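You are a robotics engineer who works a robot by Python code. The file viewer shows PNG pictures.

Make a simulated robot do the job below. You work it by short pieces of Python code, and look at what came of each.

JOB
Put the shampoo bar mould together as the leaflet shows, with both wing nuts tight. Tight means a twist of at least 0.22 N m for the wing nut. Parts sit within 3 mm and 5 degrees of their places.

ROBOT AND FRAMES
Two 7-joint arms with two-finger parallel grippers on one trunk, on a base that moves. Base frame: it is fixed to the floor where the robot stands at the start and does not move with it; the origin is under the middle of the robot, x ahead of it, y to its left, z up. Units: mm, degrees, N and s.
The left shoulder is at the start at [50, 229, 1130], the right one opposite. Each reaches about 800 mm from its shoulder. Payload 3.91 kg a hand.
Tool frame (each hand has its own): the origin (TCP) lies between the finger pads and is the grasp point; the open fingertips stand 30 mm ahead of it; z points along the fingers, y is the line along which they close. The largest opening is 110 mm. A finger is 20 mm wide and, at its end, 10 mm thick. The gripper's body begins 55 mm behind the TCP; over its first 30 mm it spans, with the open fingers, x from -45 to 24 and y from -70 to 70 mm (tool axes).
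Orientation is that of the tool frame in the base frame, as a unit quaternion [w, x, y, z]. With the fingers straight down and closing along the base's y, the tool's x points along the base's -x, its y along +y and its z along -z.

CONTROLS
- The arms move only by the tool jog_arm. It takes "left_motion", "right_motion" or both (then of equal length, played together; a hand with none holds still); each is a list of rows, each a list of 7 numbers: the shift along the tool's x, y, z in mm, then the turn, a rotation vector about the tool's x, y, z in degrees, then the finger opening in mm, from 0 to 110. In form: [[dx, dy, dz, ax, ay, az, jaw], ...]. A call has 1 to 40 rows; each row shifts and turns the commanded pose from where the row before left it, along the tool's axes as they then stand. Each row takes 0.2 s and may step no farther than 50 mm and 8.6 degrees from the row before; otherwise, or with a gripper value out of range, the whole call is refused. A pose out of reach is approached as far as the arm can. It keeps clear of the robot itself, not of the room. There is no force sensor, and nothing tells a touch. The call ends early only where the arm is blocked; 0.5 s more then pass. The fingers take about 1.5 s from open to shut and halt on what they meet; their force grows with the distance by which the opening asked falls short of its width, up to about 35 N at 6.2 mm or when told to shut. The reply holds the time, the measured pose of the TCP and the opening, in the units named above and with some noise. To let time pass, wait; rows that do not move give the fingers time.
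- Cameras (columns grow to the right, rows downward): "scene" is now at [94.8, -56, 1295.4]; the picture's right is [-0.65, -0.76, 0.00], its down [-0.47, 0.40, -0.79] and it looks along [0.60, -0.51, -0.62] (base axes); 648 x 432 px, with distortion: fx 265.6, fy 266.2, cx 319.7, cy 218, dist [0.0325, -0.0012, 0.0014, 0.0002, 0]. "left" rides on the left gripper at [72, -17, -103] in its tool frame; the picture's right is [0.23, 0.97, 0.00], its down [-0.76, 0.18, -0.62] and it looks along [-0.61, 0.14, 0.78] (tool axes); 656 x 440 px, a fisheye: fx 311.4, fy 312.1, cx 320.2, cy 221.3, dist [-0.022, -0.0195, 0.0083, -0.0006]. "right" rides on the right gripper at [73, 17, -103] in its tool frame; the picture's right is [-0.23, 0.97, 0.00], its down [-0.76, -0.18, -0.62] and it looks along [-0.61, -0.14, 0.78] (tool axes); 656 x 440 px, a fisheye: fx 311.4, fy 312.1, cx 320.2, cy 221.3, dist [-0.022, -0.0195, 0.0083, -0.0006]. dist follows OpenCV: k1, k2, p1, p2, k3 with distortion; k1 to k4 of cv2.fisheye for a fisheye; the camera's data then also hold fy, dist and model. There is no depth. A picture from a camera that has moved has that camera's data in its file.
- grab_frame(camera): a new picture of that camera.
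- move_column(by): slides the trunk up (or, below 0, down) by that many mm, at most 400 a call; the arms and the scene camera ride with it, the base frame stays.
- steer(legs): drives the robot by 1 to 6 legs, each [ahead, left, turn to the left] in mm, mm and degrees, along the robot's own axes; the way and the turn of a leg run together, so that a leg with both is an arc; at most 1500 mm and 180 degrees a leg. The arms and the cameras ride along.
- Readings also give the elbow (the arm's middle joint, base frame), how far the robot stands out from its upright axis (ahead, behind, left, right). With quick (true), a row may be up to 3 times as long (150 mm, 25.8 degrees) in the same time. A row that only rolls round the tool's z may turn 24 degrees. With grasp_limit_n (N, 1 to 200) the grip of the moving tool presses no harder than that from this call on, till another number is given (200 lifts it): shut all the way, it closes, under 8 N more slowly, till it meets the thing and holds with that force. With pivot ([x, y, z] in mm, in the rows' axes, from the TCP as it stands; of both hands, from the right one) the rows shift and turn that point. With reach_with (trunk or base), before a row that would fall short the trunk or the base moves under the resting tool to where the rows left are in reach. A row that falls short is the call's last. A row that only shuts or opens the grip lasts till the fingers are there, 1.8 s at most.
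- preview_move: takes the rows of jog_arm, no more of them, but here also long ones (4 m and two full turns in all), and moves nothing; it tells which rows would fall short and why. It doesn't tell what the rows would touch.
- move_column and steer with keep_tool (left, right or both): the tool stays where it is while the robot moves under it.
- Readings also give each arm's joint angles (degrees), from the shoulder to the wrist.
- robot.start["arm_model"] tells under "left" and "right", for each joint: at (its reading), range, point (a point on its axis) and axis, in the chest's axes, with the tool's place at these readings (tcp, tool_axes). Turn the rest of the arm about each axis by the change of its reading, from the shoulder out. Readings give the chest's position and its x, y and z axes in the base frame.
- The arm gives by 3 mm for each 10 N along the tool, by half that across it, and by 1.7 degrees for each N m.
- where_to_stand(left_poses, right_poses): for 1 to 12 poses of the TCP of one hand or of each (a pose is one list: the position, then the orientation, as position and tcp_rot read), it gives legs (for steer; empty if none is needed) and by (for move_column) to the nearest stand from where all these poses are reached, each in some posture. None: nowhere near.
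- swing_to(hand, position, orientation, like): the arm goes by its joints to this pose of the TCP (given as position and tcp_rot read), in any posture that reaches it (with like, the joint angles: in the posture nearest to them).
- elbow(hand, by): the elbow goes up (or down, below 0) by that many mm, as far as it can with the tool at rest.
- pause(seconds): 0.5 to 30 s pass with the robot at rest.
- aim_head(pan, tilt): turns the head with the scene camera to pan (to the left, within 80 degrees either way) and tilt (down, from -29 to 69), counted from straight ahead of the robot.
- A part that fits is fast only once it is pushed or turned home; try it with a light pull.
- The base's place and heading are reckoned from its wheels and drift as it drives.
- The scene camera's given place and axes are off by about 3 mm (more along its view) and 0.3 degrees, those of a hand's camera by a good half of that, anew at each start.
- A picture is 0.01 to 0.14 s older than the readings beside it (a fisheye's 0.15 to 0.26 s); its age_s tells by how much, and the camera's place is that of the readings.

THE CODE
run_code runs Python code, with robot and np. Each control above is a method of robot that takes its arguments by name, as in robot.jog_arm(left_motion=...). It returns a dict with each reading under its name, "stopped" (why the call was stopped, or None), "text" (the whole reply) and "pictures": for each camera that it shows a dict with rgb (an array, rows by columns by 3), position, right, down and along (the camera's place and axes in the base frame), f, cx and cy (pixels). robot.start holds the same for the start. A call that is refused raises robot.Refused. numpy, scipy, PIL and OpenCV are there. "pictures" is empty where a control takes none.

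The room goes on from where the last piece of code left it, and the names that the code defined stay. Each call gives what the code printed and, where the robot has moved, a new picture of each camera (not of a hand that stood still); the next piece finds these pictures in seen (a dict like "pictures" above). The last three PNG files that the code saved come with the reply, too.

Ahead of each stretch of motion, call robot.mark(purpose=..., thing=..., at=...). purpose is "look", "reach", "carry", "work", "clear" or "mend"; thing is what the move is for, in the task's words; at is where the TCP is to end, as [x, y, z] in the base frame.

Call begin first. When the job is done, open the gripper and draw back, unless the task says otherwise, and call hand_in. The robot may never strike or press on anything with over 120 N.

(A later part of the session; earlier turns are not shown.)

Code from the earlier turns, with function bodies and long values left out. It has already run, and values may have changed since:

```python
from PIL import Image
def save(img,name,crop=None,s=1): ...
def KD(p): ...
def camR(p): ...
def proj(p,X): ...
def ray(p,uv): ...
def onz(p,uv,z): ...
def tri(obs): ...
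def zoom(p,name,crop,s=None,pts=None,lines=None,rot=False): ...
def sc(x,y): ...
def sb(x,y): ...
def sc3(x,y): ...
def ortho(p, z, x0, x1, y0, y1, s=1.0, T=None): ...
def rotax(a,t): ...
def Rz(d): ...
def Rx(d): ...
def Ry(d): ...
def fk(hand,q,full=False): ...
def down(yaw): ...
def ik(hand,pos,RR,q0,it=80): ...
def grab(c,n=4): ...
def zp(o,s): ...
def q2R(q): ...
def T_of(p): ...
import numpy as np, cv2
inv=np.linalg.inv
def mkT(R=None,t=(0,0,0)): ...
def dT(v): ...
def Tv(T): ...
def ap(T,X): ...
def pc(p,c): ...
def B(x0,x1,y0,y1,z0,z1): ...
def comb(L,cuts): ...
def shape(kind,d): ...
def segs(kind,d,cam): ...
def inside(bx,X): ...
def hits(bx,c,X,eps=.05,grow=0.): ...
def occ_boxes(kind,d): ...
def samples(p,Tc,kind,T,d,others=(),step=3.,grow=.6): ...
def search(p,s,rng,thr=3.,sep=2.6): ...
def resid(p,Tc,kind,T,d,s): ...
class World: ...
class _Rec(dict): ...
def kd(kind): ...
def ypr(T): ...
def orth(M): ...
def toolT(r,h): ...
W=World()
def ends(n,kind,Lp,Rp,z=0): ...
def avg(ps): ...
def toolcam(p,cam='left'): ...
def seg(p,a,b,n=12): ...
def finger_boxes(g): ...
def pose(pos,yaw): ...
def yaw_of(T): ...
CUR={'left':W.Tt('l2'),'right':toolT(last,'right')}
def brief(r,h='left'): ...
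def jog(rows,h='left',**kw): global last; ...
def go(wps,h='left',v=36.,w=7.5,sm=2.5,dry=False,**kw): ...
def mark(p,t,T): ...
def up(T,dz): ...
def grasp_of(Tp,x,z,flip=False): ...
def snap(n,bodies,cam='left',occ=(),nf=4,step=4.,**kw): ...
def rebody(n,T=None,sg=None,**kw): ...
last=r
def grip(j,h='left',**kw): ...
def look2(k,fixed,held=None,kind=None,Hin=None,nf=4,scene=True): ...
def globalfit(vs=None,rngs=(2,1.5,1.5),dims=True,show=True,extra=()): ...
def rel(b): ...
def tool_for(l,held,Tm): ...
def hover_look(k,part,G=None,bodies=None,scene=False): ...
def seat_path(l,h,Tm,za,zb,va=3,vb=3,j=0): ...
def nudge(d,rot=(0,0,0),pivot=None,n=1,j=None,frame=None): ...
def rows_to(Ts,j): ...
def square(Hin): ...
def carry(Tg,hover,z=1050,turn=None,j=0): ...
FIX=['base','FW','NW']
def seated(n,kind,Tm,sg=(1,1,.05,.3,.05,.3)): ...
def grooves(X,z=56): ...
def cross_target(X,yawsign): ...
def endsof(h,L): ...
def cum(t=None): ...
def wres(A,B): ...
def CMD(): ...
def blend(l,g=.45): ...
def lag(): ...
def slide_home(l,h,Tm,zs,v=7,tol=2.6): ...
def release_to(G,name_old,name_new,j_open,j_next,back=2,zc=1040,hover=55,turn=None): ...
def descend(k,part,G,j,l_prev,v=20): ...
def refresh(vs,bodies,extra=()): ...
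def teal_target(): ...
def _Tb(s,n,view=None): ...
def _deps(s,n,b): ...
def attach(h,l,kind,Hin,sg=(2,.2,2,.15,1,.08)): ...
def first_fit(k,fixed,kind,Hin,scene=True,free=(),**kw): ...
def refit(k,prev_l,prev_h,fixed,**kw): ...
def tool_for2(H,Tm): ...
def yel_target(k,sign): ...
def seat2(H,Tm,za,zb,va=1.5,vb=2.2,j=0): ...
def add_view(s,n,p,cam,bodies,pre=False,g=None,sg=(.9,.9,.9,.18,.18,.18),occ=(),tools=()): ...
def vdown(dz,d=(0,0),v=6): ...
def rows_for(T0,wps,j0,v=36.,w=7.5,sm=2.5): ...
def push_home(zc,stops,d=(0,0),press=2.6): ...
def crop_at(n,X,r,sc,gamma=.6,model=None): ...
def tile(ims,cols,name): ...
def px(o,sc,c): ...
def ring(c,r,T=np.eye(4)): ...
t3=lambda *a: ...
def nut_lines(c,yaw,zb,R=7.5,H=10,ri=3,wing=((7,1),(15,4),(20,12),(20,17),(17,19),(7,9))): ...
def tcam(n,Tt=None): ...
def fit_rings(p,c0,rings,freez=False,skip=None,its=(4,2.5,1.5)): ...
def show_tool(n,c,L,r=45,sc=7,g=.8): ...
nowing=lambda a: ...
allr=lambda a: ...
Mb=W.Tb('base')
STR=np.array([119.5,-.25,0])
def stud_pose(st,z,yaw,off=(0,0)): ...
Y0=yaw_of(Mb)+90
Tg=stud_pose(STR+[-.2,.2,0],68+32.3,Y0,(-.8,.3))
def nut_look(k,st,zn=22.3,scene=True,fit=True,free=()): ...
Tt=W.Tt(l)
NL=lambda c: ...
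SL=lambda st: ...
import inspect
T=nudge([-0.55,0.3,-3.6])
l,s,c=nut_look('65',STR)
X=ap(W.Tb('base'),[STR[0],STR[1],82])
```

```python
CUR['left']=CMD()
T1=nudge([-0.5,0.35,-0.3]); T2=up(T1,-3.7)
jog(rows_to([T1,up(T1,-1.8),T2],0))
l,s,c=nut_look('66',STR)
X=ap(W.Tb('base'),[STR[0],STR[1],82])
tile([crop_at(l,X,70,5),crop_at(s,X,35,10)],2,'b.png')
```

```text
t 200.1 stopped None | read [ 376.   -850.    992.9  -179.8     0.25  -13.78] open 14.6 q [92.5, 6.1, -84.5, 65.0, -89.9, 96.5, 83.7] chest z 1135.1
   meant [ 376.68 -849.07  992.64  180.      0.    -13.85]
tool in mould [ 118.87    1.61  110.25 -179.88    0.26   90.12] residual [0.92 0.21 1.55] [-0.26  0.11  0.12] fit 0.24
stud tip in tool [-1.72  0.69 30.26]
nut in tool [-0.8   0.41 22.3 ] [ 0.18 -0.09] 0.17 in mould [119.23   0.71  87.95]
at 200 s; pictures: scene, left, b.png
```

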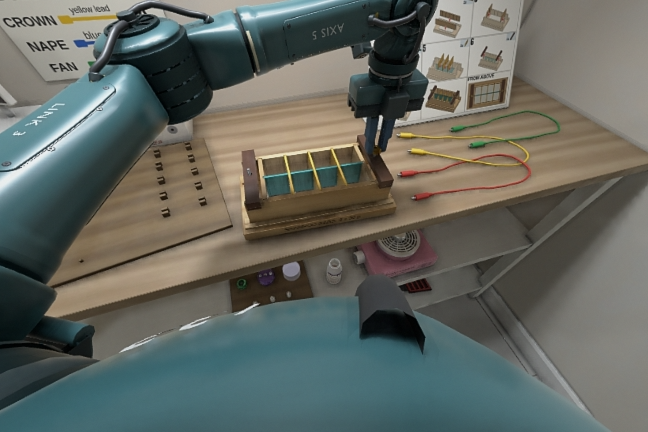

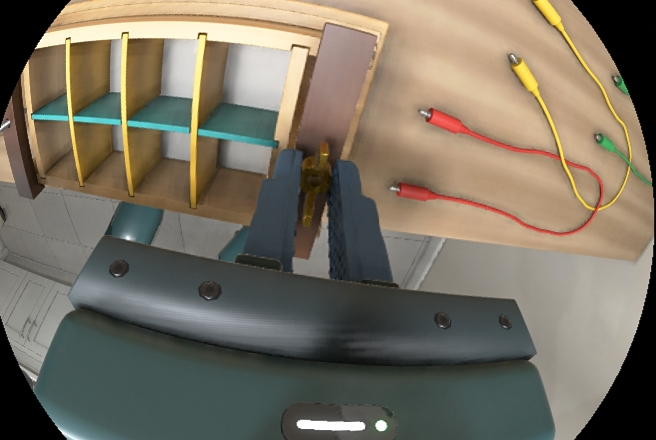

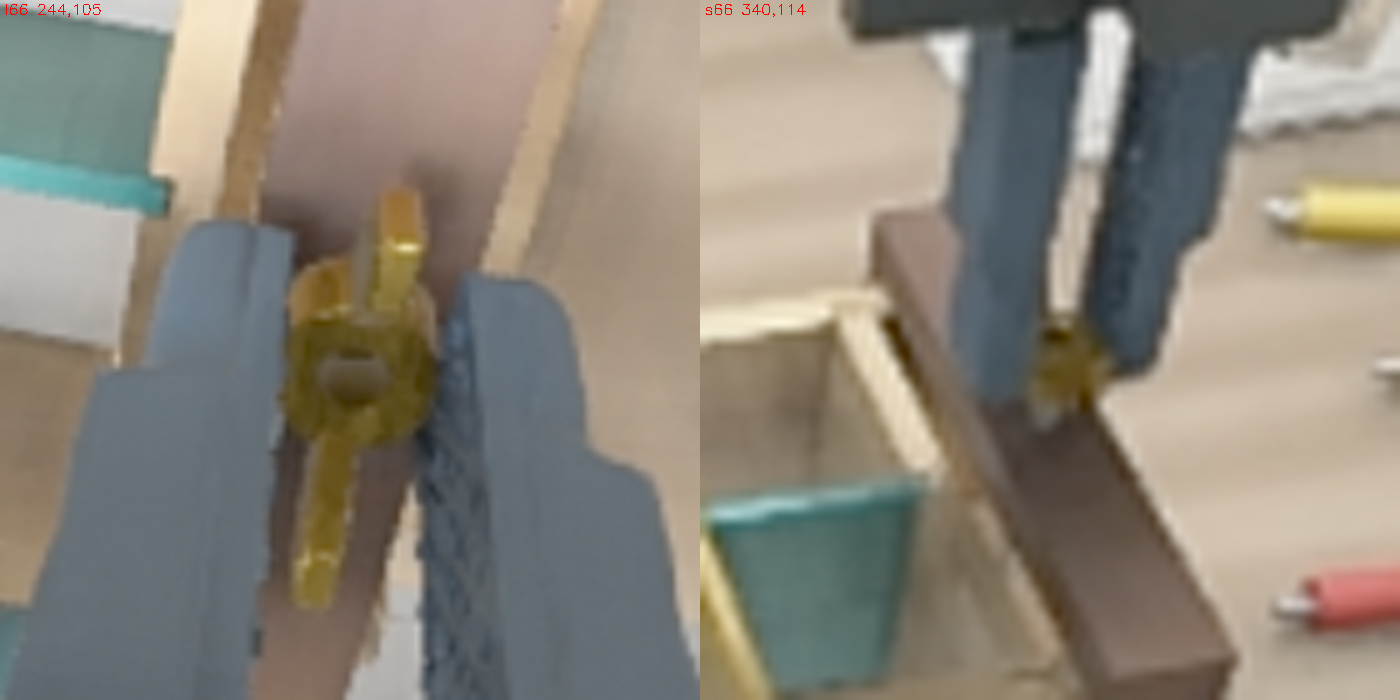

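```python
CUR['left']=CMD(); T0=CUR['left'].copy()
def helix(T0,ang,dz,piv=(0,0),step=8.4,pre=0.):
    n=int(np.ceil(abs(ang)/step)); P=mkT(None,[piv[0],piv[1],0]); Ts=[]
    for i in range(1,n+1):
        f=i/n; Ts.append(T0@P@mkT(Rz(ang*f),[0,0,dz*f+pre*min(1,i/3)])@inv(P))
    return Ts
Ts=helix(T0,240,1.2,(-1.2,0.55),pre=0.8)
rows=rows_to(Ts,0); print(len(rows),rows[0],ypr(Ts[-1]))
pv=robot.preview_move(left_motion=rows); print(pv['text'][:400])
```

```text
29 [0.06667044282744428, 0.17845459326338187, 0.3080459770114885, -5.050846645623741e-33, 6.752118568113529e-33, 8.275862068965518, 0.0] [ 374.52 -848.32  990.64  180.      0.    106.15]
every row is in reach
at 200 s; pictures: scene
```

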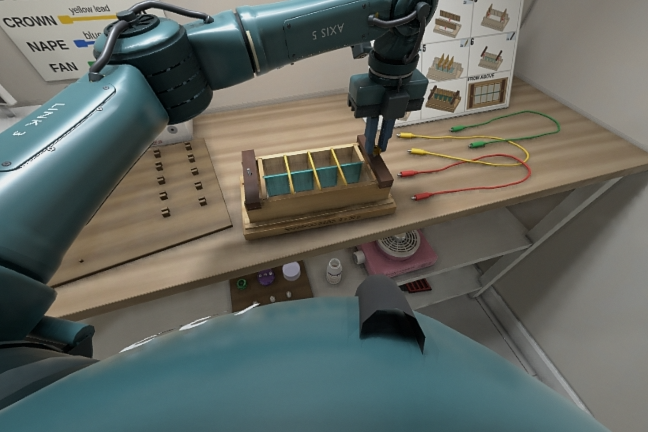

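```python
mark('work','wing nut',Ts[-1])
jog(rows)
l,s,c=nut_look('67',STR)
X=ap(W.Tb('base'),[STR[0],STR[1],82])
tile([crop_at(l,X,70,5),crop_at(s,X,35,10)],2,'b.png'); print(lag())
```

```text
t 206.3 stopped None | read [ 375.3  -851.    991.9   179.86   -0.39  106.01] open 14.6 q [92.6, 6.1, -85.0, 65.5, -89.8, 96.3, -155.9] chest z 1135.1
   meant [ 374.52 -848.32  990.64  180.      0.    106.15]
tool in mould [ 118.91   -0.83  107.16 -179.83   -0.59 -149.59] residual [1.17 0.04 0.46] [-0.44  0.43  0.41] fit 0.5
stud tip in tool [-1.09  0.28 27.15]
nut in tool [-1.04  0.4  22.3 ] [ 0.21 -0.03] 0.18 in mould [119.43  -0.13  84.85]
[ 0.78 -2.68  1.26  0.41 -0.02 -0.14]
at 206 s; pictures: scene, left, b.png
```

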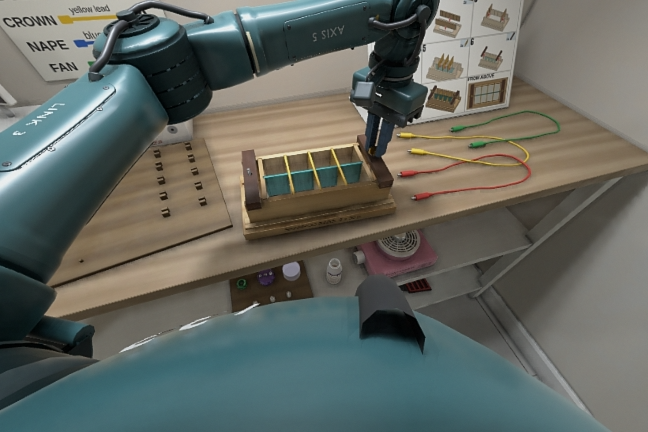

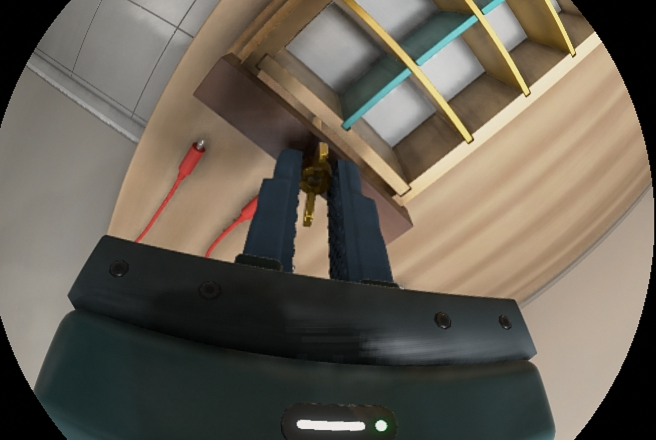

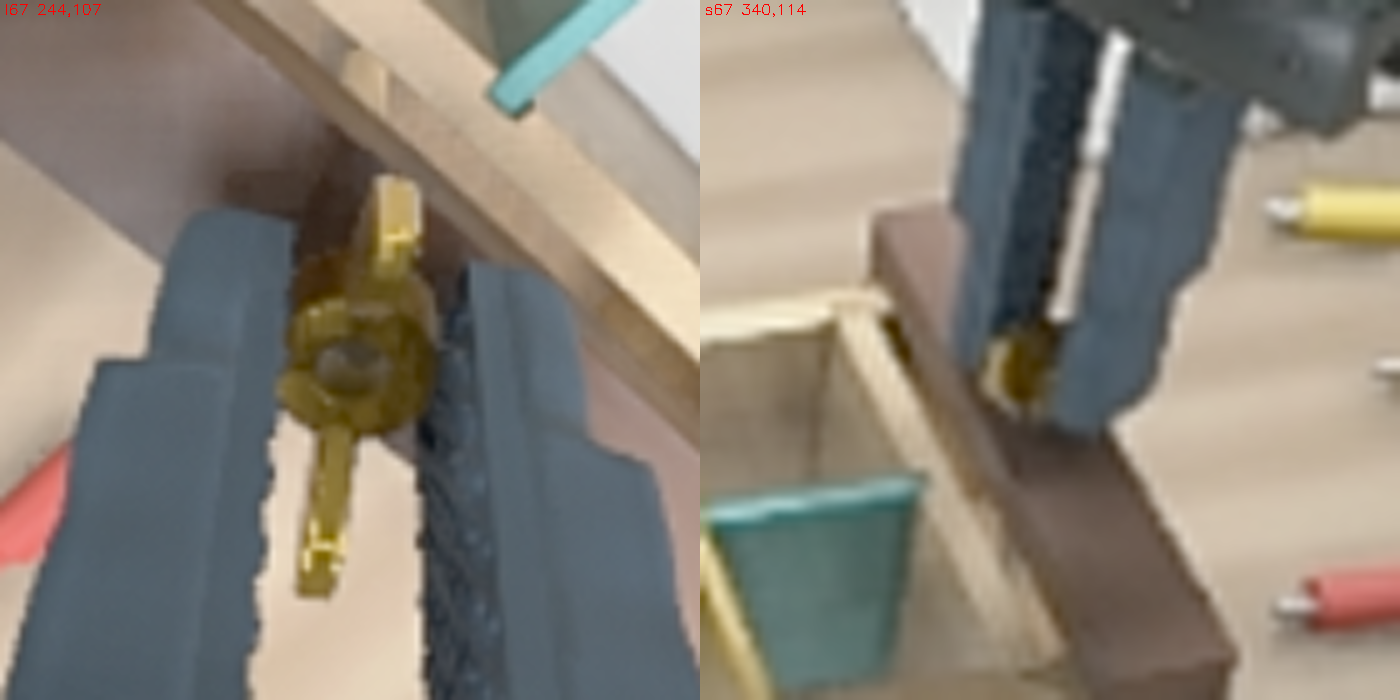

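```python
CUR['left']=CMD(); T0=CUR['left'].copy(); print(ypr(inv(W.Tb('base'))@T0))
def back_rows(T0,Tg,ang,jo=52):
    """open, then roll back by ang (deg, counter-clockwise from above) ending at Tg"""
    T1=Tg@mkT(Rz(ang-8),[0,0,0]); r=[[0,0,0,0,0,0,float(jo)],[float(x) for x in Tv(inv(T0)@T1)]+[float(jo)]]
    n=int(np.ceil((ang-8)/23.9)); return r+[[0,0,0,0,0,-(ang-8)/n,float(jo)] for i in range(n)]
zc=(inv(W.Tb('base'))@T0)[2,3]
Tg=stud_pose((118.5,-0.35),zc-0.3,286.15)
rows=back_rows(T0,Tg,180); print(np.round(rows,2))
mark('work','wing nut',Tg); jog(rows); robot.pause(seconds=0.5)
l,s,c=nut_look('68',STR)
X=ap(W.Tb('base'),[STR[0],STR[1],82])
tile([crop_at(l,X,70,5),crop_at(s,X,35,10)],2,'b.png'); print(lag())
```

```text
[ 117.74   -0.88  106.7  -180.     -0.01 -150.  ]
[[  0.     0.     0.     0.     0.     0.    52.  ]
 [ -0.92   0.07   0.3    0.     0.    -8.    52.  ]
 [  0.     0.     0.     0.     0.   -21.5   52.  ]
 [  0.     0.     0.     0.     0.   -21.5   52.  ]
 [  0.     0.     0.     0.     0.   -21.5   52.  ]
 [  0.     0.     0.     0.     0.   -21.5   52.  ]
 [  0.     0.     0.     0.     0.   -21.5   52.  ]
 [  0.     0.     0.     0.     0.   -21.5   52.  ]
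 [  0.     0.     0.     0.     0.   -21.5   52.  ]
 [  0.     0.     0.     0.     0.   -21.5   52.  ]]
t 209.2 stopped None | read [ 374.4  -851.    991.3   179.93    0.09  -73.99] open 51.7 q [92.9, 6.2, -85.5, 65.5, -89.2, 95.6, 23.9] chest z 1135.1
   meant [ 374.85 -849.19  990.34 -180.      0.    -73.85]
tool in mould [ 119.99   -0.39  106.87 -179.96    0.09   29.87] residual [ 1.49 -0.04  0.47] [-0.    0.09 -0.13] fit 0.3
stud tip in tool [-0.31 -0.35 26.87]
nut in tool [ 1.24 -1.03 22.3 ] [ 0.14 -0.  ] 0.15 in mould [120.51   1.12  84.57]
[-0.45 -1.81  0.96  0.07  0.09 -0.14]
at 210 s; pictures: scene, left, b.png
```

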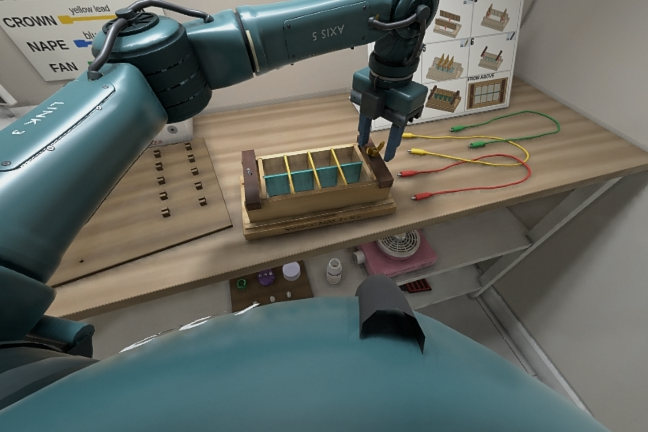

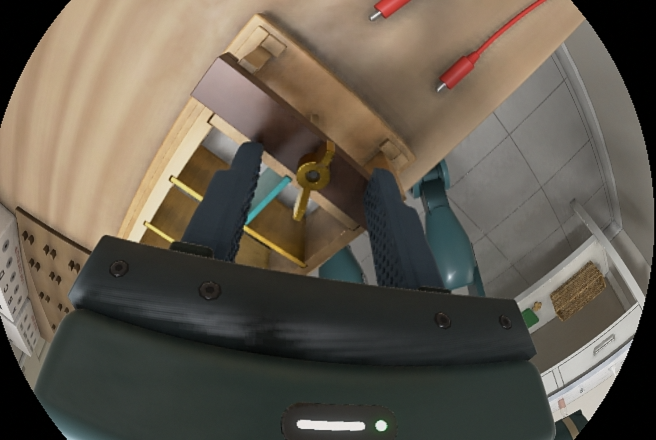

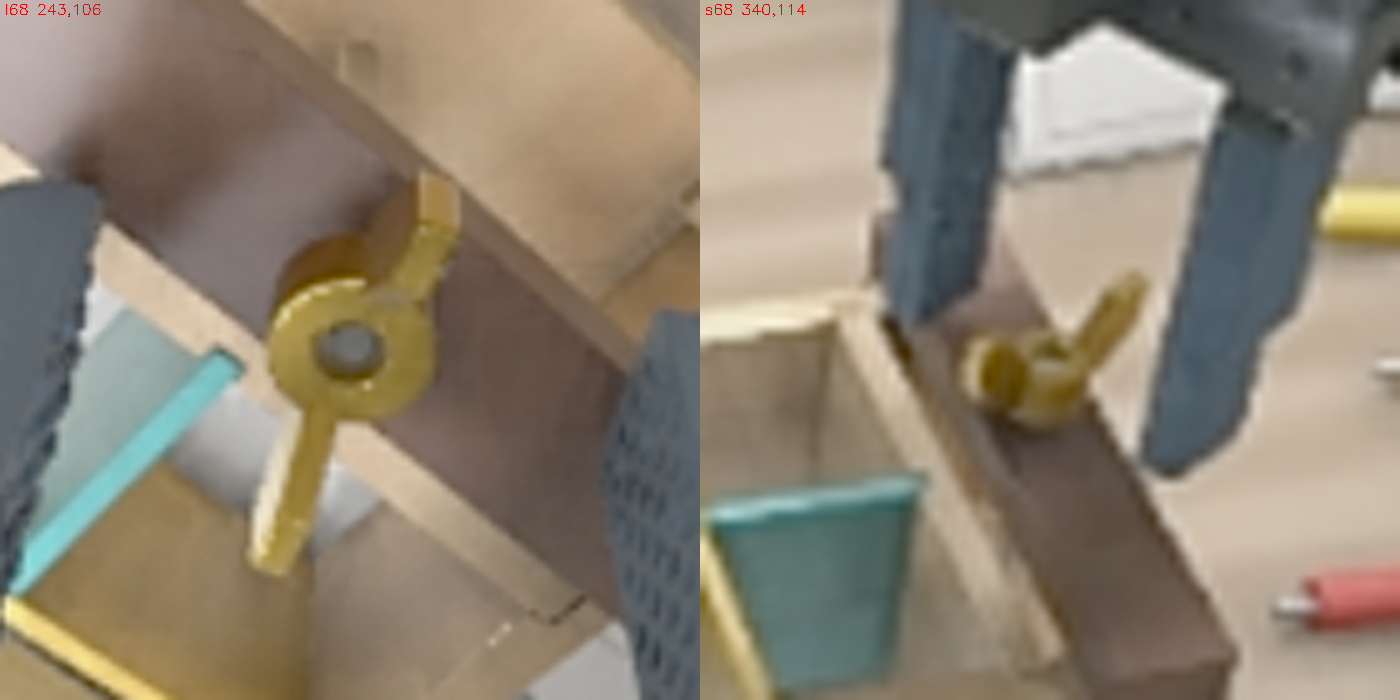

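```python
Tb=W.Tb('base')
def nutM(st,yaw,zb): return [ap(Tb,L) for L in nut_lines(st,yaw,zb)]
ims=[]
for zb in (74.5,71.9,69):
    ims.append(crop_at('l68',X,45,5,model=nutM(STR,15,zb)))
for zb in (74.5,71.9,69):
    ims.append(crop_at('s68',X,15,15,model=nutM(STR,15,zb)))
tile(ims,3,'b.png')
p=grab('scene',12); W.views['s68']['p']['f32']=p['f32']
tile([crop_at('l68',X,40,9,gamma=.5),crop_at('s68',X,20,18,gamma=.5)],2,'a.png')
```

```text
at 210 s; pictures: b.png, a.png
```

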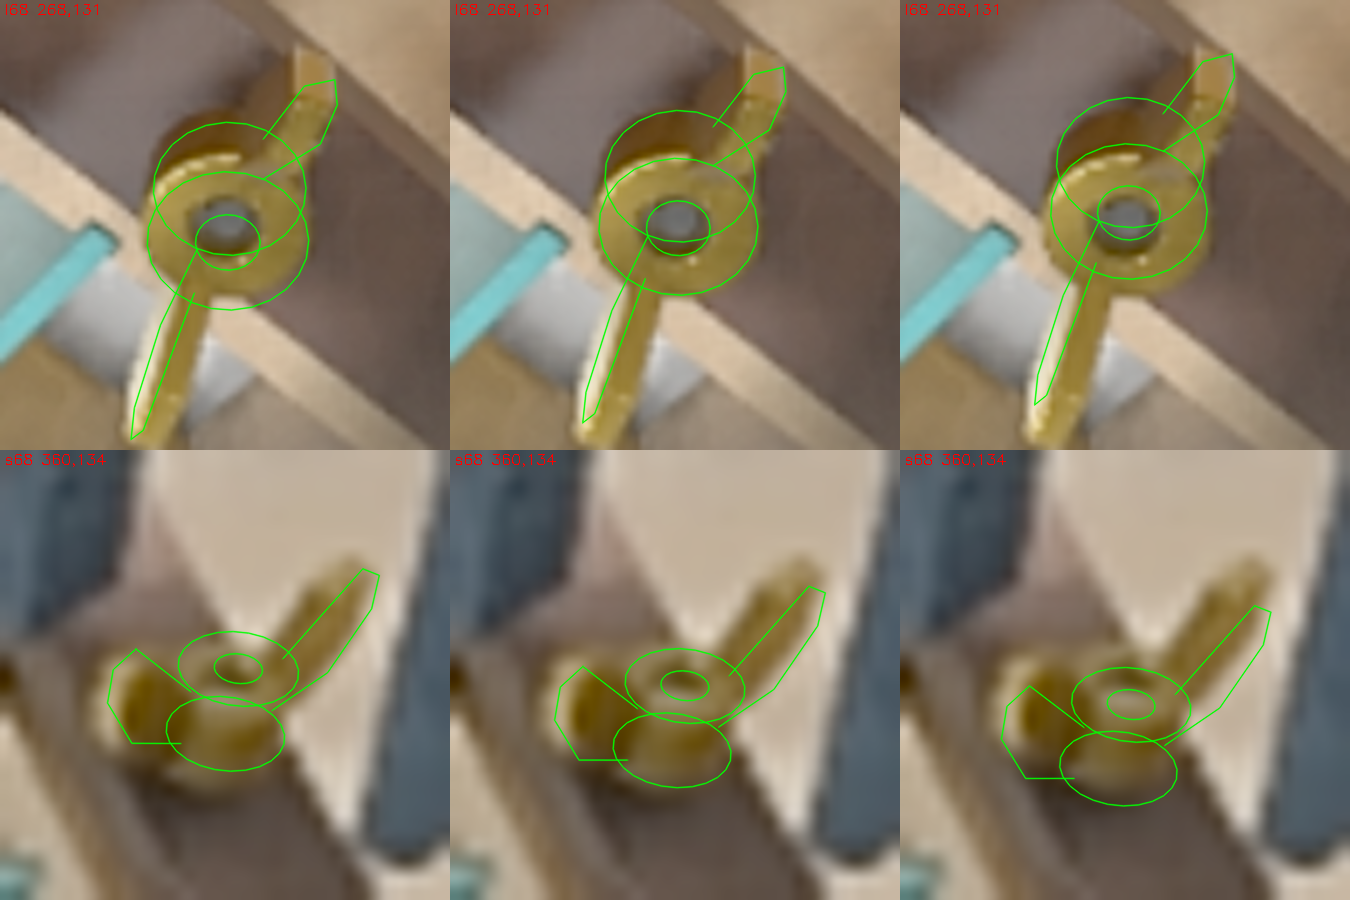

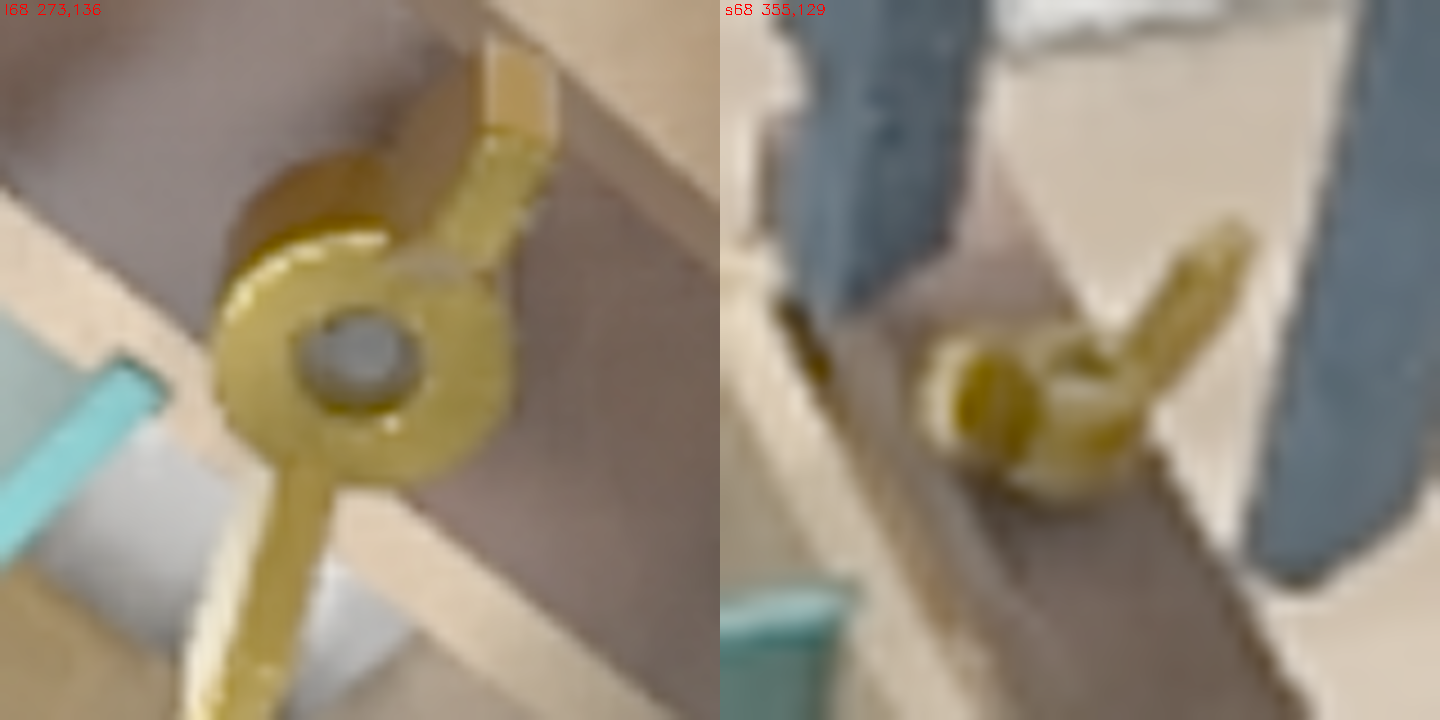

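```python
CUR['left']=CMD(); T0=CUR['left'].copy()
T1=nudge([-0.35,0.1,-2.7])
rows=rows_to([T1],34)+[[0,0,0,0,0,0,0.]]
mark('work','wing nut',up(T1,-1.2)); jog(rows)
l,s,c=nut_look('69',STR,scene=False)
rows=[[0,0,1.2,0,0,6,0.]]+[[0,0,0,0,0,174/11,0.]]*11
jog(rows)
l2,s2,c2=nut_look('70',STR)
tile([crop_at(l,X,50,5),crop_at(l2,X,50,5),crop_at(s2,X,25,10)],3,'b.png'); print(lag())
```

```text
t 210.5 stopped None | read [ 375.3 -851.5  989.7 -180.     0.   -73.9] open 14.6 q [92.7, 6.3, -85.7, 65.6, -89.5, 95.3, 24.1] chest z 1135.1
   meant [ 375.03 -848.87  987.64 -180.      0.    -73.85]
tool in mould [ 119.62    0.42  104.26 -179.75   -0.05   29.91] residual [1.47 0.67 0.56] [ 0.24  0.08 -0.09] fit 0.3
stud tip in tool [-0.45  0.63 24.26]
nut in tool [-0.33  0.32 22.3 ] [0.07 0.08] 0.16 in mould [119.46   0.07  81.96]
t 213.4 stopped None | read [ 375.9  -849.8   988.5   179.82   -0.14  106.1 ] open 14.6 q [92.5, 6.4, -85.5, 65.9, -89.7, 95.5, -155.9] chest z 1135.1
   meant [ 375.03 -848.87  986.44  180.      0.    106.15]
tool in mould [ 118.81   -0.95  103.75  179.89    0.06 -149.08] residual [ 0.66 -0.7   1.25] [0.13 0.   0.92] fit 0.21
stud tip in tool [-0.93  0.2  23.75]
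nut in tool [-0.79  0.4  22.3 ] [ 0.08 -0.18] 0.25 in mould [119.28  -0.15  81.45]
[ 0.87 -0.93  2.06  0.18 -0.14 -0.05]
at 213 s; pictures: scene, left, b.png
```

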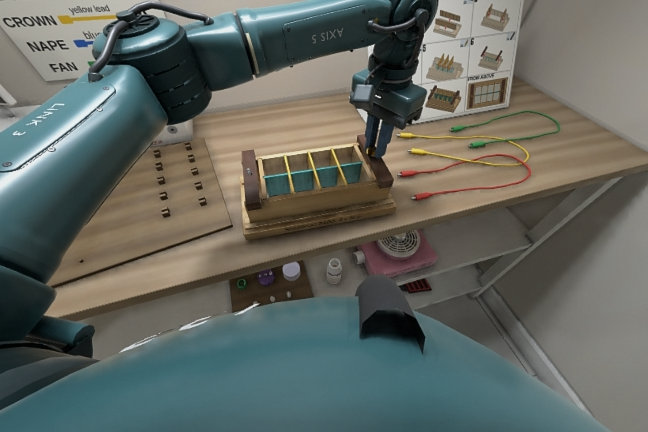

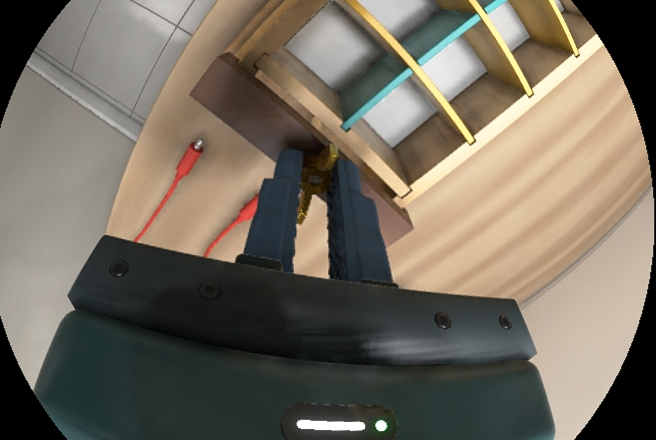

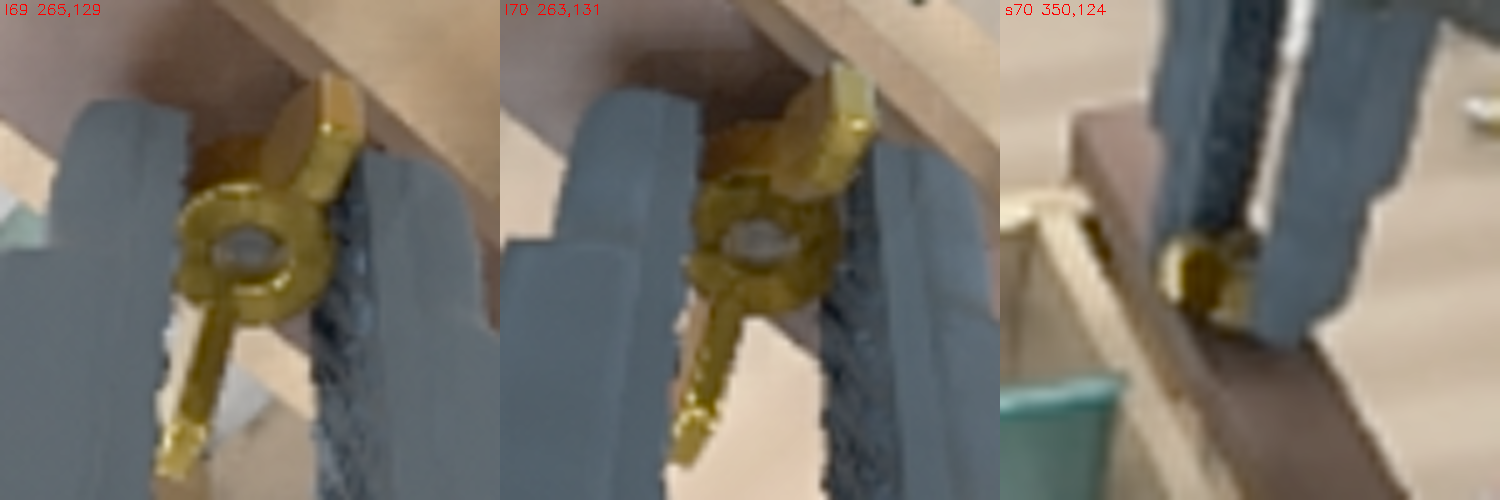

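```python
def shift_between(a,b,box):
    x0,y0,x1,y1=box; A=a[y0:y1,x0:x1].mean(2).astype(np.float32); B=b[y0:y1,x0:x1].mean(2).astype(np.float32)
    w=np.eye(2,3,dtype=np.float32)
    try: cc,w=cv2.findTransformECC(A,B,w,cv2.MOTION_TRANSLATION,(3,100,1e-5),None,1); return np.round(w[:,2],2),round(cc,3)
    except Exception as e: return None
BOX={'mouldL':(238,150,290,240),'mouldR':(345,180,400,225),'leads':(420,150,560,205),'tray':(150,150,230,250)}
def scene_shift(n0,n1):
    a,b=W.views[n0]['p']['f32'],W.views[n1]['p']['f32']
    print(n0,n1,{k:shift_between(a,b,v) for k,v in BOX.items()})
for n in ['s65','s66','s67','s68','s70']: scene_shift('s64',n)
for n in ['l67','l70']:
    W.solve([n],['v:'+n],rngs=(8,6,4,3,2,1.5,1.5),verbose=False); print(n,ypr(inv(Tb)@W.Tt(n)),np.median(np.concatenate([np.abs(m[2]['off']) for m in W.M])).round(2))
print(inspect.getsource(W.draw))
```

```text
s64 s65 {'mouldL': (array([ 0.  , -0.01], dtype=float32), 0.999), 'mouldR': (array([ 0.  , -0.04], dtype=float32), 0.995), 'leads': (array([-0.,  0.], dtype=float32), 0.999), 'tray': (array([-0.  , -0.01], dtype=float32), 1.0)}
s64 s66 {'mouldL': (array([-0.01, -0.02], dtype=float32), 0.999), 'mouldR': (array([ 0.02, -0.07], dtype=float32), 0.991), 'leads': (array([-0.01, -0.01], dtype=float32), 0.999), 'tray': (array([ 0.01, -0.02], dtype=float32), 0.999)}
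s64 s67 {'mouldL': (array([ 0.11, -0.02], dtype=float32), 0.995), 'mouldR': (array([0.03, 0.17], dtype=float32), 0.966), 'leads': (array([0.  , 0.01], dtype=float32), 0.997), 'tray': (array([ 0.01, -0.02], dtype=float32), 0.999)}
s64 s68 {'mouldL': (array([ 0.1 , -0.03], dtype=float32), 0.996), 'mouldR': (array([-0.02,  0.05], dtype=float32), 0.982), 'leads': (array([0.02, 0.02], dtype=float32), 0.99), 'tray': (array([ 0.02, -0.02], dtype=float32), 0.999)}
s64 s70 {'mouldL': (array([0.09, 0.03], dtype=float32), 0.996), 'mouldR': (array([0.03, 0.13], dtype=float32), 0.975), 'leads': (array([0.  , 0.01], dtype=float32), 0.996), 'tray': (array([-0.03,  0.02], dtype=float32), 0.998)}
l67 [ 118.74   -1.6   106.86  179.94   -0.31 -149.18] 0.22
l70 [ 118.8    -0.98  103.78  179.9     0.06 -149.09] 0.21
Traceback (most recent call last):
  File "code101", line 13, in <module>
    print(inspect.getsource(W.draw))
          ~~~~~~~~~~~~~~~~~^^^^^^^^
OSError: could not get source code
at 213 s; pictures: none, as the robot has not moved
```

```python
def nut_z(l,st,zn=22.3,verbose=True):
    Tt=W.Tt(l); Tm=inv(W.Tb('base'))@Tt; p=tcam(l); c0=ap(inv(Tm),[st[0],st[1],Tm[2,3]-zn])
    c,dr,e=fit_rings(p,c0,[(7.58,0,nowing),(3.4,0,allr)])
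    o=ap(Tm,p['position']); q=ap(Tm,c); d=q-o; t=-((o[:2]-st[:2])@d[:2])/(d[:2]@d[:2]); x=o+t*d
    if verbose: print(l,'hub top z',round(x[2],2),'miss',np.round(x[:2]-np.array(st[:2]),2),'dr',dr,'e',round(e,2))
    return x[2]
for n in ['l68','l69','l70']: nut_z(n,np.array(STR),25 if n=='l68' else 22.3)
def cycle(dz,ang=180,jo=52):
    r=[[0,0,0,0,0,0,float(jo)],[0,0,dz,0,0,-8,float(jo)]]+[[0,0,0,0,0,-172/8,float(jo)]]*8+[[0,0,0,0,0,0,0.]]
    n=int(np.ceil(ang/22.6)); return r+[[0,0,0,0,0,ang/n,0.]]*n
CUR['left']=CMD(); mark('work','wing nut',up(CUR['left'],-.5))
jog(cycle(0.)+cycle(0.5)); print(lag())
l2,s2,c2=nut_look('71',STR); nut_z(l2,np.array(STR)); scene_shift('s70',s2)
tile([crop_at('l70',X,50,5),crop_at(l2,X,50,5),crop_at(s2,X,25,10)],3,'b.png')
```

```text
l68 hub top z 81.76 miss [-0.25  0.3 ] dr [0.29 0.07] e 0.15
l69 hub top z 81.66 miss [-0.17  0.2 ] dr [0.07 0.08] e 0.17
l70 hub top z 81.29 miss [-0.15  0.16] dr [ 0.07 -0.18] e 0.26
t 224.6 stopped None | read [ 374.7  -851.3   987.4   179.86   -0.39  105.94] open 14.7 q [92.7, 6.1, -86.0, 65.3, -89.3, 95.4, -156.2] chest z 1135.1
   meant [ 375.03 -848.87  985.94  180.      0.    106.15]
[-0.33 -2.43  1.46  0.41 -0.02 -0.21]
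tool in mould [ 119.4     0.05  103.53 -179.94   -0.44 -149.32] residual [1.25 0.3  1.53] [-0.27  0.35  0.68] fit 0.74
stud tip in tool [-0.11 -0.29 23.53]
nut in tool [-0.08  0.46 22.3 ] [0.22 0.2 ] 0.26 in mould [119.1    0.38  81.23]
l71 hub top z 81.65 miss [-0.43  0.48] dr [0.18 0.08] e 0.24
s70 s71 {'mouldL': (array([ 0.13, -0.06], dtype=float32), 0.995), 'mouldR': (array([ 0.08, -0.02], dtype=float32), 0.996), 'leads': (array([0.03, 0.02], dtype=float32), 0.998), 'tray': (array([ 0.13, -0.06], dtype=float32), 0.994)}
at 225 s; pictures: scene, b.png
```

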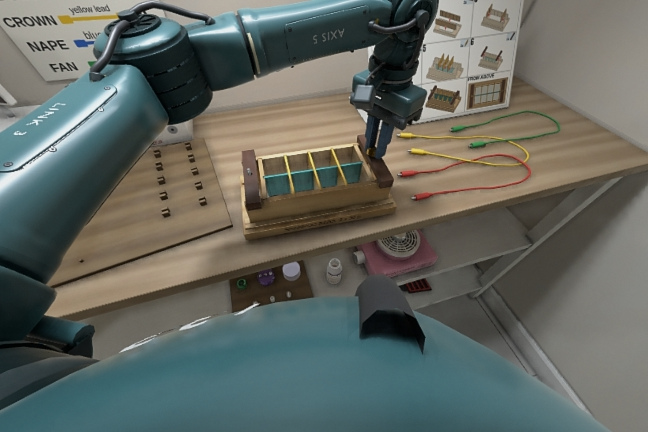

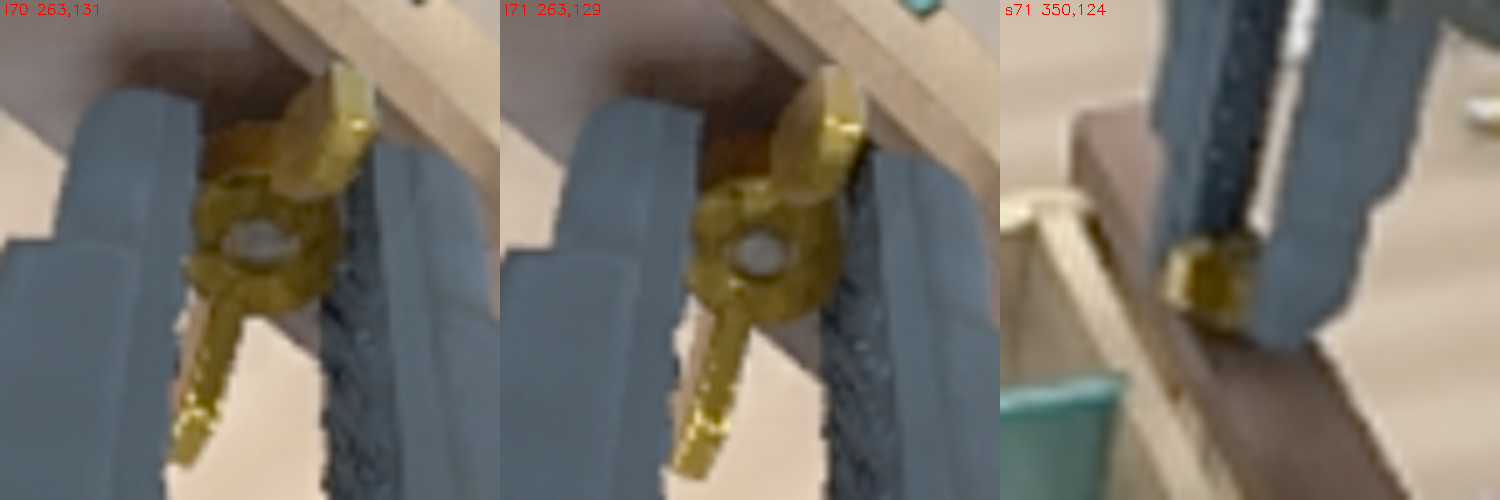

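```python
def resolve(n,k=3):
    for i in range(k):
        W.solve([n],['v:'+n],rngs=(8,6,4,3,2,1.5,1.5),verbose=False); e=np.median(np.concatenate([np.abs(m[2]['off']) for m in W.M]))
        if e<.27: break
    print(n,ypr(inv(Tb)@W.Tt(n)),e.round(2)); return e
resolve('l71'); nut_z('l71',np.array(STR))
for n in ['l67','l70']: nut_z(n,np.array(STR))
print([m for m in dir(W) if not m.startswith('_')])
a=W.views['l70']['p']['f32']; b=W.views['l71']['p']['f32']
im=np.stack([a.mean(2),b.mean(2),b.mean(2)],2)[0:260,170:590]
Image.fromarray(cv2.resize((np.clip(im/255,0,1)**.6*255).astype(np.uint8),None,fx=3,fy=3,interpolation=cv2.INTER_CUBIC)).save('a.png')
```

```text
l71 [ 119.04   -1.01  102.97 -179.91   -0.14 -148.13] 0.29
l71 hub top z 80.49 miss [-0.2   0.21] dr [ 0.07 -0.23] e 0.32
l67 hub top z 83.76 miss [ 0.17 -0.19] dr [ 0.21 -0.03] e 0.19
l70 hub top z 81.29 miss [-0.15  0.16] dr [ 0.07 -0.18] e 0.26
['M', 'Tb', 'Tc', 'Tt', 'add_body', 'add_view', 'bodies', 'cam', 'deps', 'dims', 'draw', 'm', 'measure', 'mount', 'others', 'par', 'sd', 'sg', 'solve', 'views', 'x']
at 225 s; pictures: a.png
```

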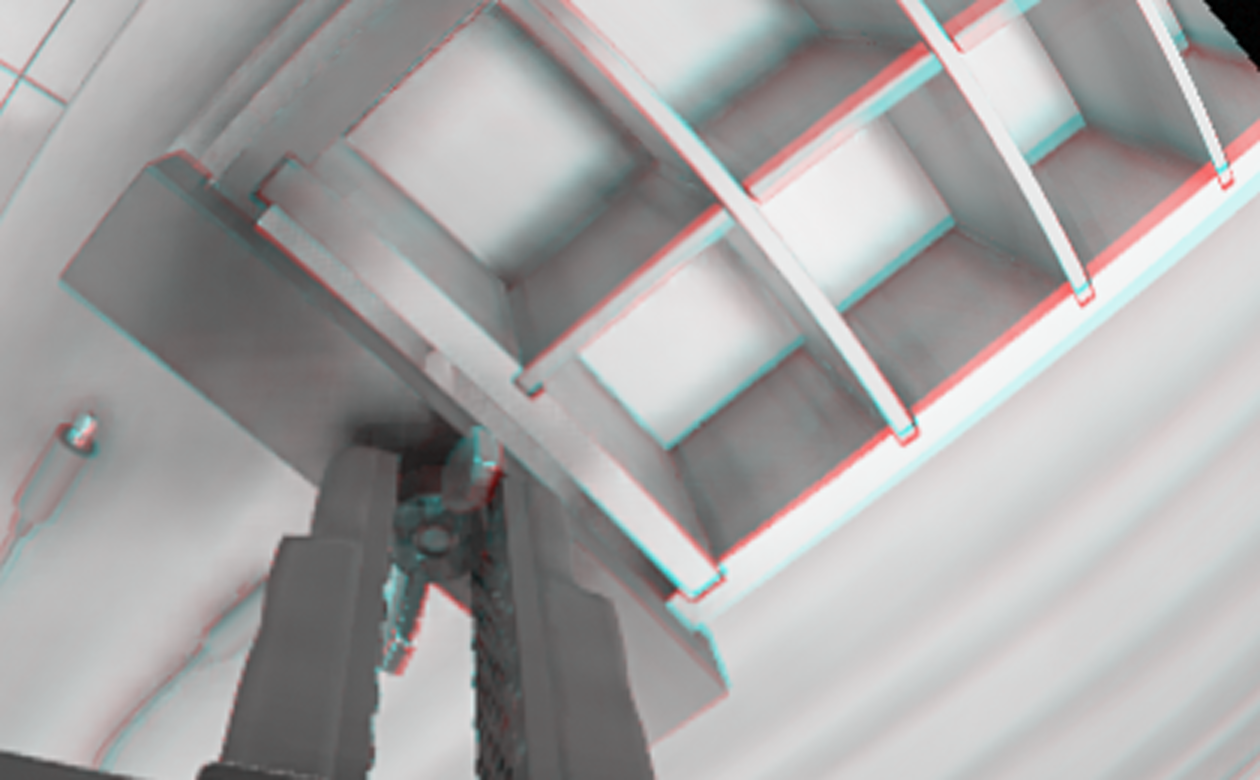

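```python
last=robot.pause(seconds=0.5); print(lag())
l2,s2,c2=nut_look('72',STR); resolve(l2); nut_z(l2,np.array(STR)); scene_shift('s64',s2)
tile([crop_at('l70',X,50,5),crop_at(l2,X,50,5),crop_at(s2,X,25,10)],3,'b.png')
```

```text
[-0.33 -2.43  1.46  0.41 -0.02 -0.21]
tool in mould [ 119.32   -0.55  102.25  179.83   -0.27 -150.1 ] residual [ 1.17 -0.3   0.25] [ 0.01  0.32 -0.11] fit 0.22
stud tip in tool [-0.41  0.11 22.25]
nut in tool [-0.17  0.5  22.3 ] [0.27 0.14] 0.22 in mould [119.1   -0.03  79.95]
l72 [ 119.32   -0.56  102.25  179.83   -0.27 -150.11] 0.22
l72 hub top z 79.84 miss [-0.28  0.32] dr [0.23 0.1 ] e 0.2
s64 s72 {'mouldL': (array([ 0.19, -0.04], dtype=float32), 0.99), 'mouldR': (array([0.09, 0.13], dtype=float32), 0.972), 'leads': (array([0.06, 0.05], dtype=float32), 0.995), 'tray': (array([ 0.1 , -0.04], dtype=float32), 0.994)}
at 225 s; pictures: scene, b.png
```

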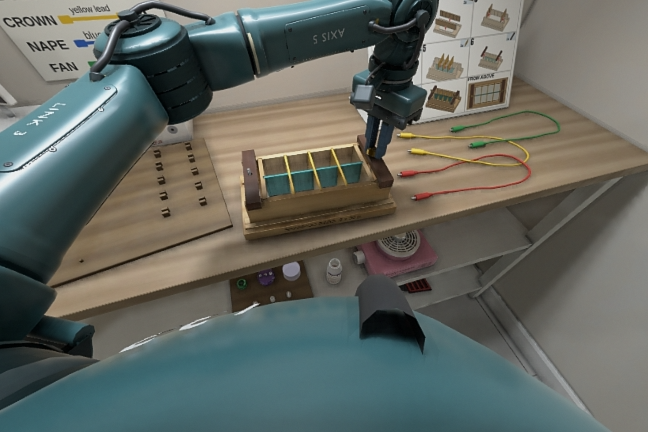

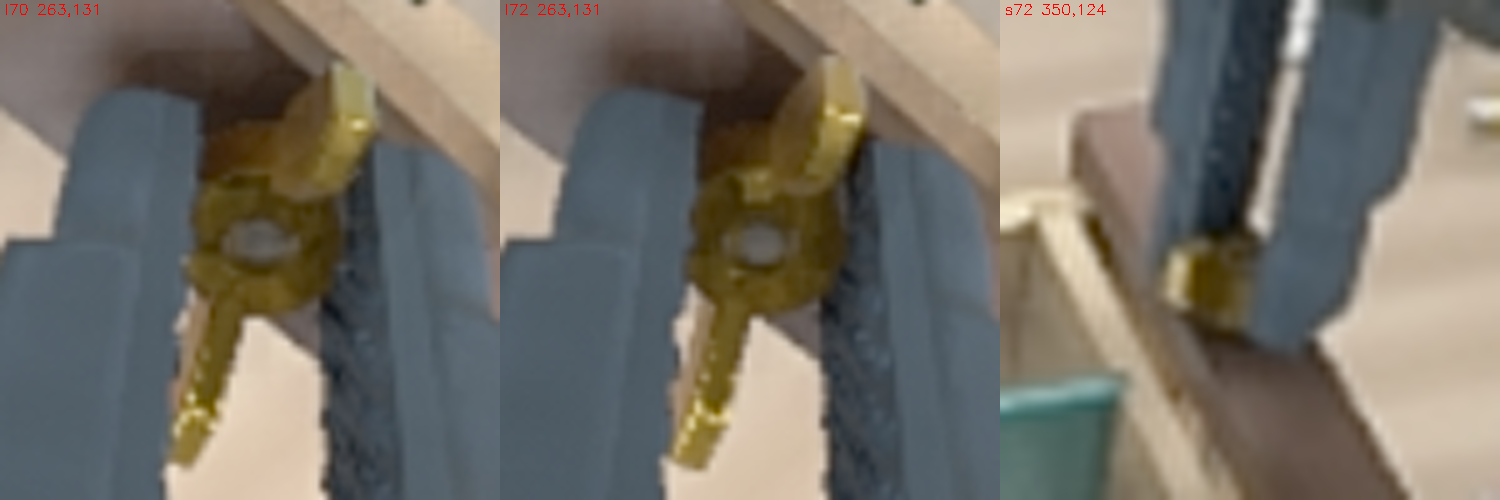

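```python
def regrip_rows(dz,jo=52,back=180):
    n=int(np.ceil((back-8)/23.9))
    return [[0,0,0,0,0,0,float(jo)],[0,0,dz,0,0,-8,float(jo)]]+[[0,0,0,0,0,-(back-8)/n,float(jo)]]*n+[[0,0,0,0,0,0,0.]]
def qjog(rows,**kw):
    import io,contextlib
    with contextlib.redirect_stdout(io.StringIO()) as f: r=jog(rows,**kw)
    if r['stopped']: print(f.getvalue())
    return r
def feel(total,seg=45,thr=0.2):
    done=0
    while done<total-1e-6:
        a=min(seg,total-done); n=int(np.ceil(a/23)); r=qjog([[0,0,0,0,0,a/n,0.]]*n); done+=a; e=lag()
        print('turned',done,'t',r['time_s'],'lag',np.round(e,2),'open',r['left_opening'],'j7',r['left_joint angles'][6])
        if e[5]>thr or r['stopped']: return done,True
    return done,False
CUR['left']=CMD(); mark('work','wing nut',up(CUR['left'],-1.2))
qjog(cycle(0.6)); print(lag(),last['left_opening'])
if lag()[5]<0.2:
    qjog(regrip_rows(0.6)); print(lag()); print(feel(180,60))
last=robot.pause(seconds=0.5)
l2,s2,c2=nut_look('73',STR); nut_z(l2,np.array(STR)); scene_shift('s64',s2)
tile([crop_at('l72',X,50,5),crop_at(l2,X,50,5),crop_at(s2,X,25,10)],3,'b.png')
```

```text
[ 0.47 -1.23  0.76  0.23  0.11 -0.46] 14.7
[ 0.67 -1.63  1.56  0.53  0.32 -0.37]
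turned 60 t 236.2 lag [ 0.47 -1.53  1.46  0.36  0.03 -0.1 ] open 14.7 j7 -36.0
turned 120 t 237.3 lag [ 0.47 -1.63  1.26  0.45 -0.06 -0.16] open 14.6 j7 -96.1
turned 180 t 238.3 lag [ 0.47 -1.43  1.06  0.32  0.05 -0.14] open 14.6 j7 -156.0
(180, False)
tool in mould [ 119.26   -0.58  101.09  179.87   -0.19 -150.09] residual [ 1.11 -0.33  0.29] [ 0.02  0.22 -0.1 ] fit 0.22
stud tip in tool [-0.45  0.12 21.09]
nut in tool [-0.05  0.37 22.3 ] [ 0.28 -0.2 ] 0.33 in mould [119.03  -0.23  78.79]
l73 hub top z 78.24 miss [-0.18  0.2 ] dr [ 0.3 -0.2] e 0.32
s64 s73 {'mouldL': (array([0.48, 1.78], dtype=float32), 0.966), 'mouldR': (array([-0.38,  1.66], dtype=float32), 0.926), 'leads': (array([-1.11,  1.53], dtype=float32), 0.975), 'tray': (array([0.79, 1.57], dtype=float32), 0.985)}
at 239 s; pictures: scene, b.png
```

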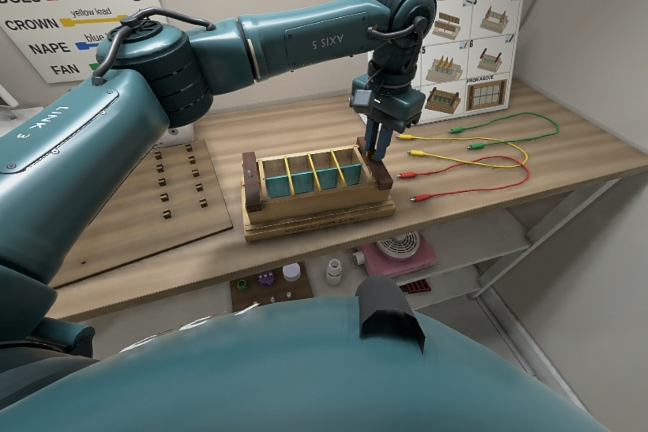

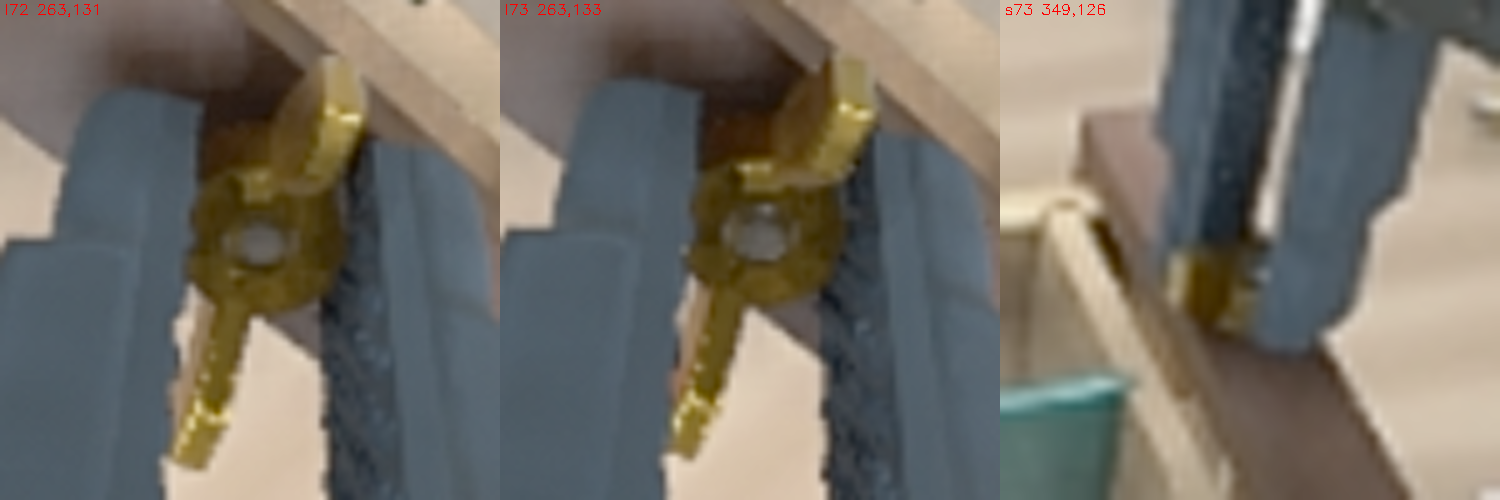

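```python
CUR['left']=CMD(); mark('work','wing nut',up(CUR['left'],-.6))
qjog(regrip_rows(0.6)); print(lag(),last['left_joint angles'],last['chest position'] if 'chest position' in last else '')
print(feel(180,30,thr=0.15))
last=robot.pause(seconds=0.5)
l2,s2,c2=nut_look('74',STR); nut_z(l2,np.array(STR)); scene_shift('s73',s2)
tile([crop_at('l73',X,50,5),crop_at(l2,X,50,5),crop_at(s2,X,25,10)],3,'b.png')
```

```text
[ 0.77 -1.63  1.86  0.09  0.5  -0.05] [91.6, 6.5, -85.7, 65.8, -89.9, 94.8, 24.0] [-35.8, -519.5, 1139.6]
turned 30 t 243.5 lag [ 0.77 -1.83  1.76  0.34  0.12 -0.12] open 14.6 j7 -6.0
turned 60 t 244.2 lag [ 0.87 -1.83  1.66  0.15 -0.06  0.37] open 14.6 j7 -35.4
(60, True)
tool in mould [119.18   0.83  99.56 179.78   0.41 -29.61] residual [ 1.03  1.09 -0.64] [0.02 0.47 0.39] fit 0.35
stud tip in tool [ 0.96  0.71 19.56]
nut in tool [ 0.3   0.29 22.3 ] [-0.15  0.13] 0.34 in mould [119.11   0.44  77.26]
l74 hub top z 78.19 miss [0.14 0.43] dr [-0.17  0.11] e 0.35
s73 s74 {'mouldL': (array([ 0.08, -0.  ], dtype=float32), 0.998), 'mouldR': (array([ 0.34, -0.2 ], dtype=float32), 0.905), 'leads': (array([0.11, 0.  ], dtype=float32), 0.993), 'tray': (array([ 0.03, -0.02], dtype=float32), 0.998)}
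at 245 s; pictures: scene, left, b.png
```

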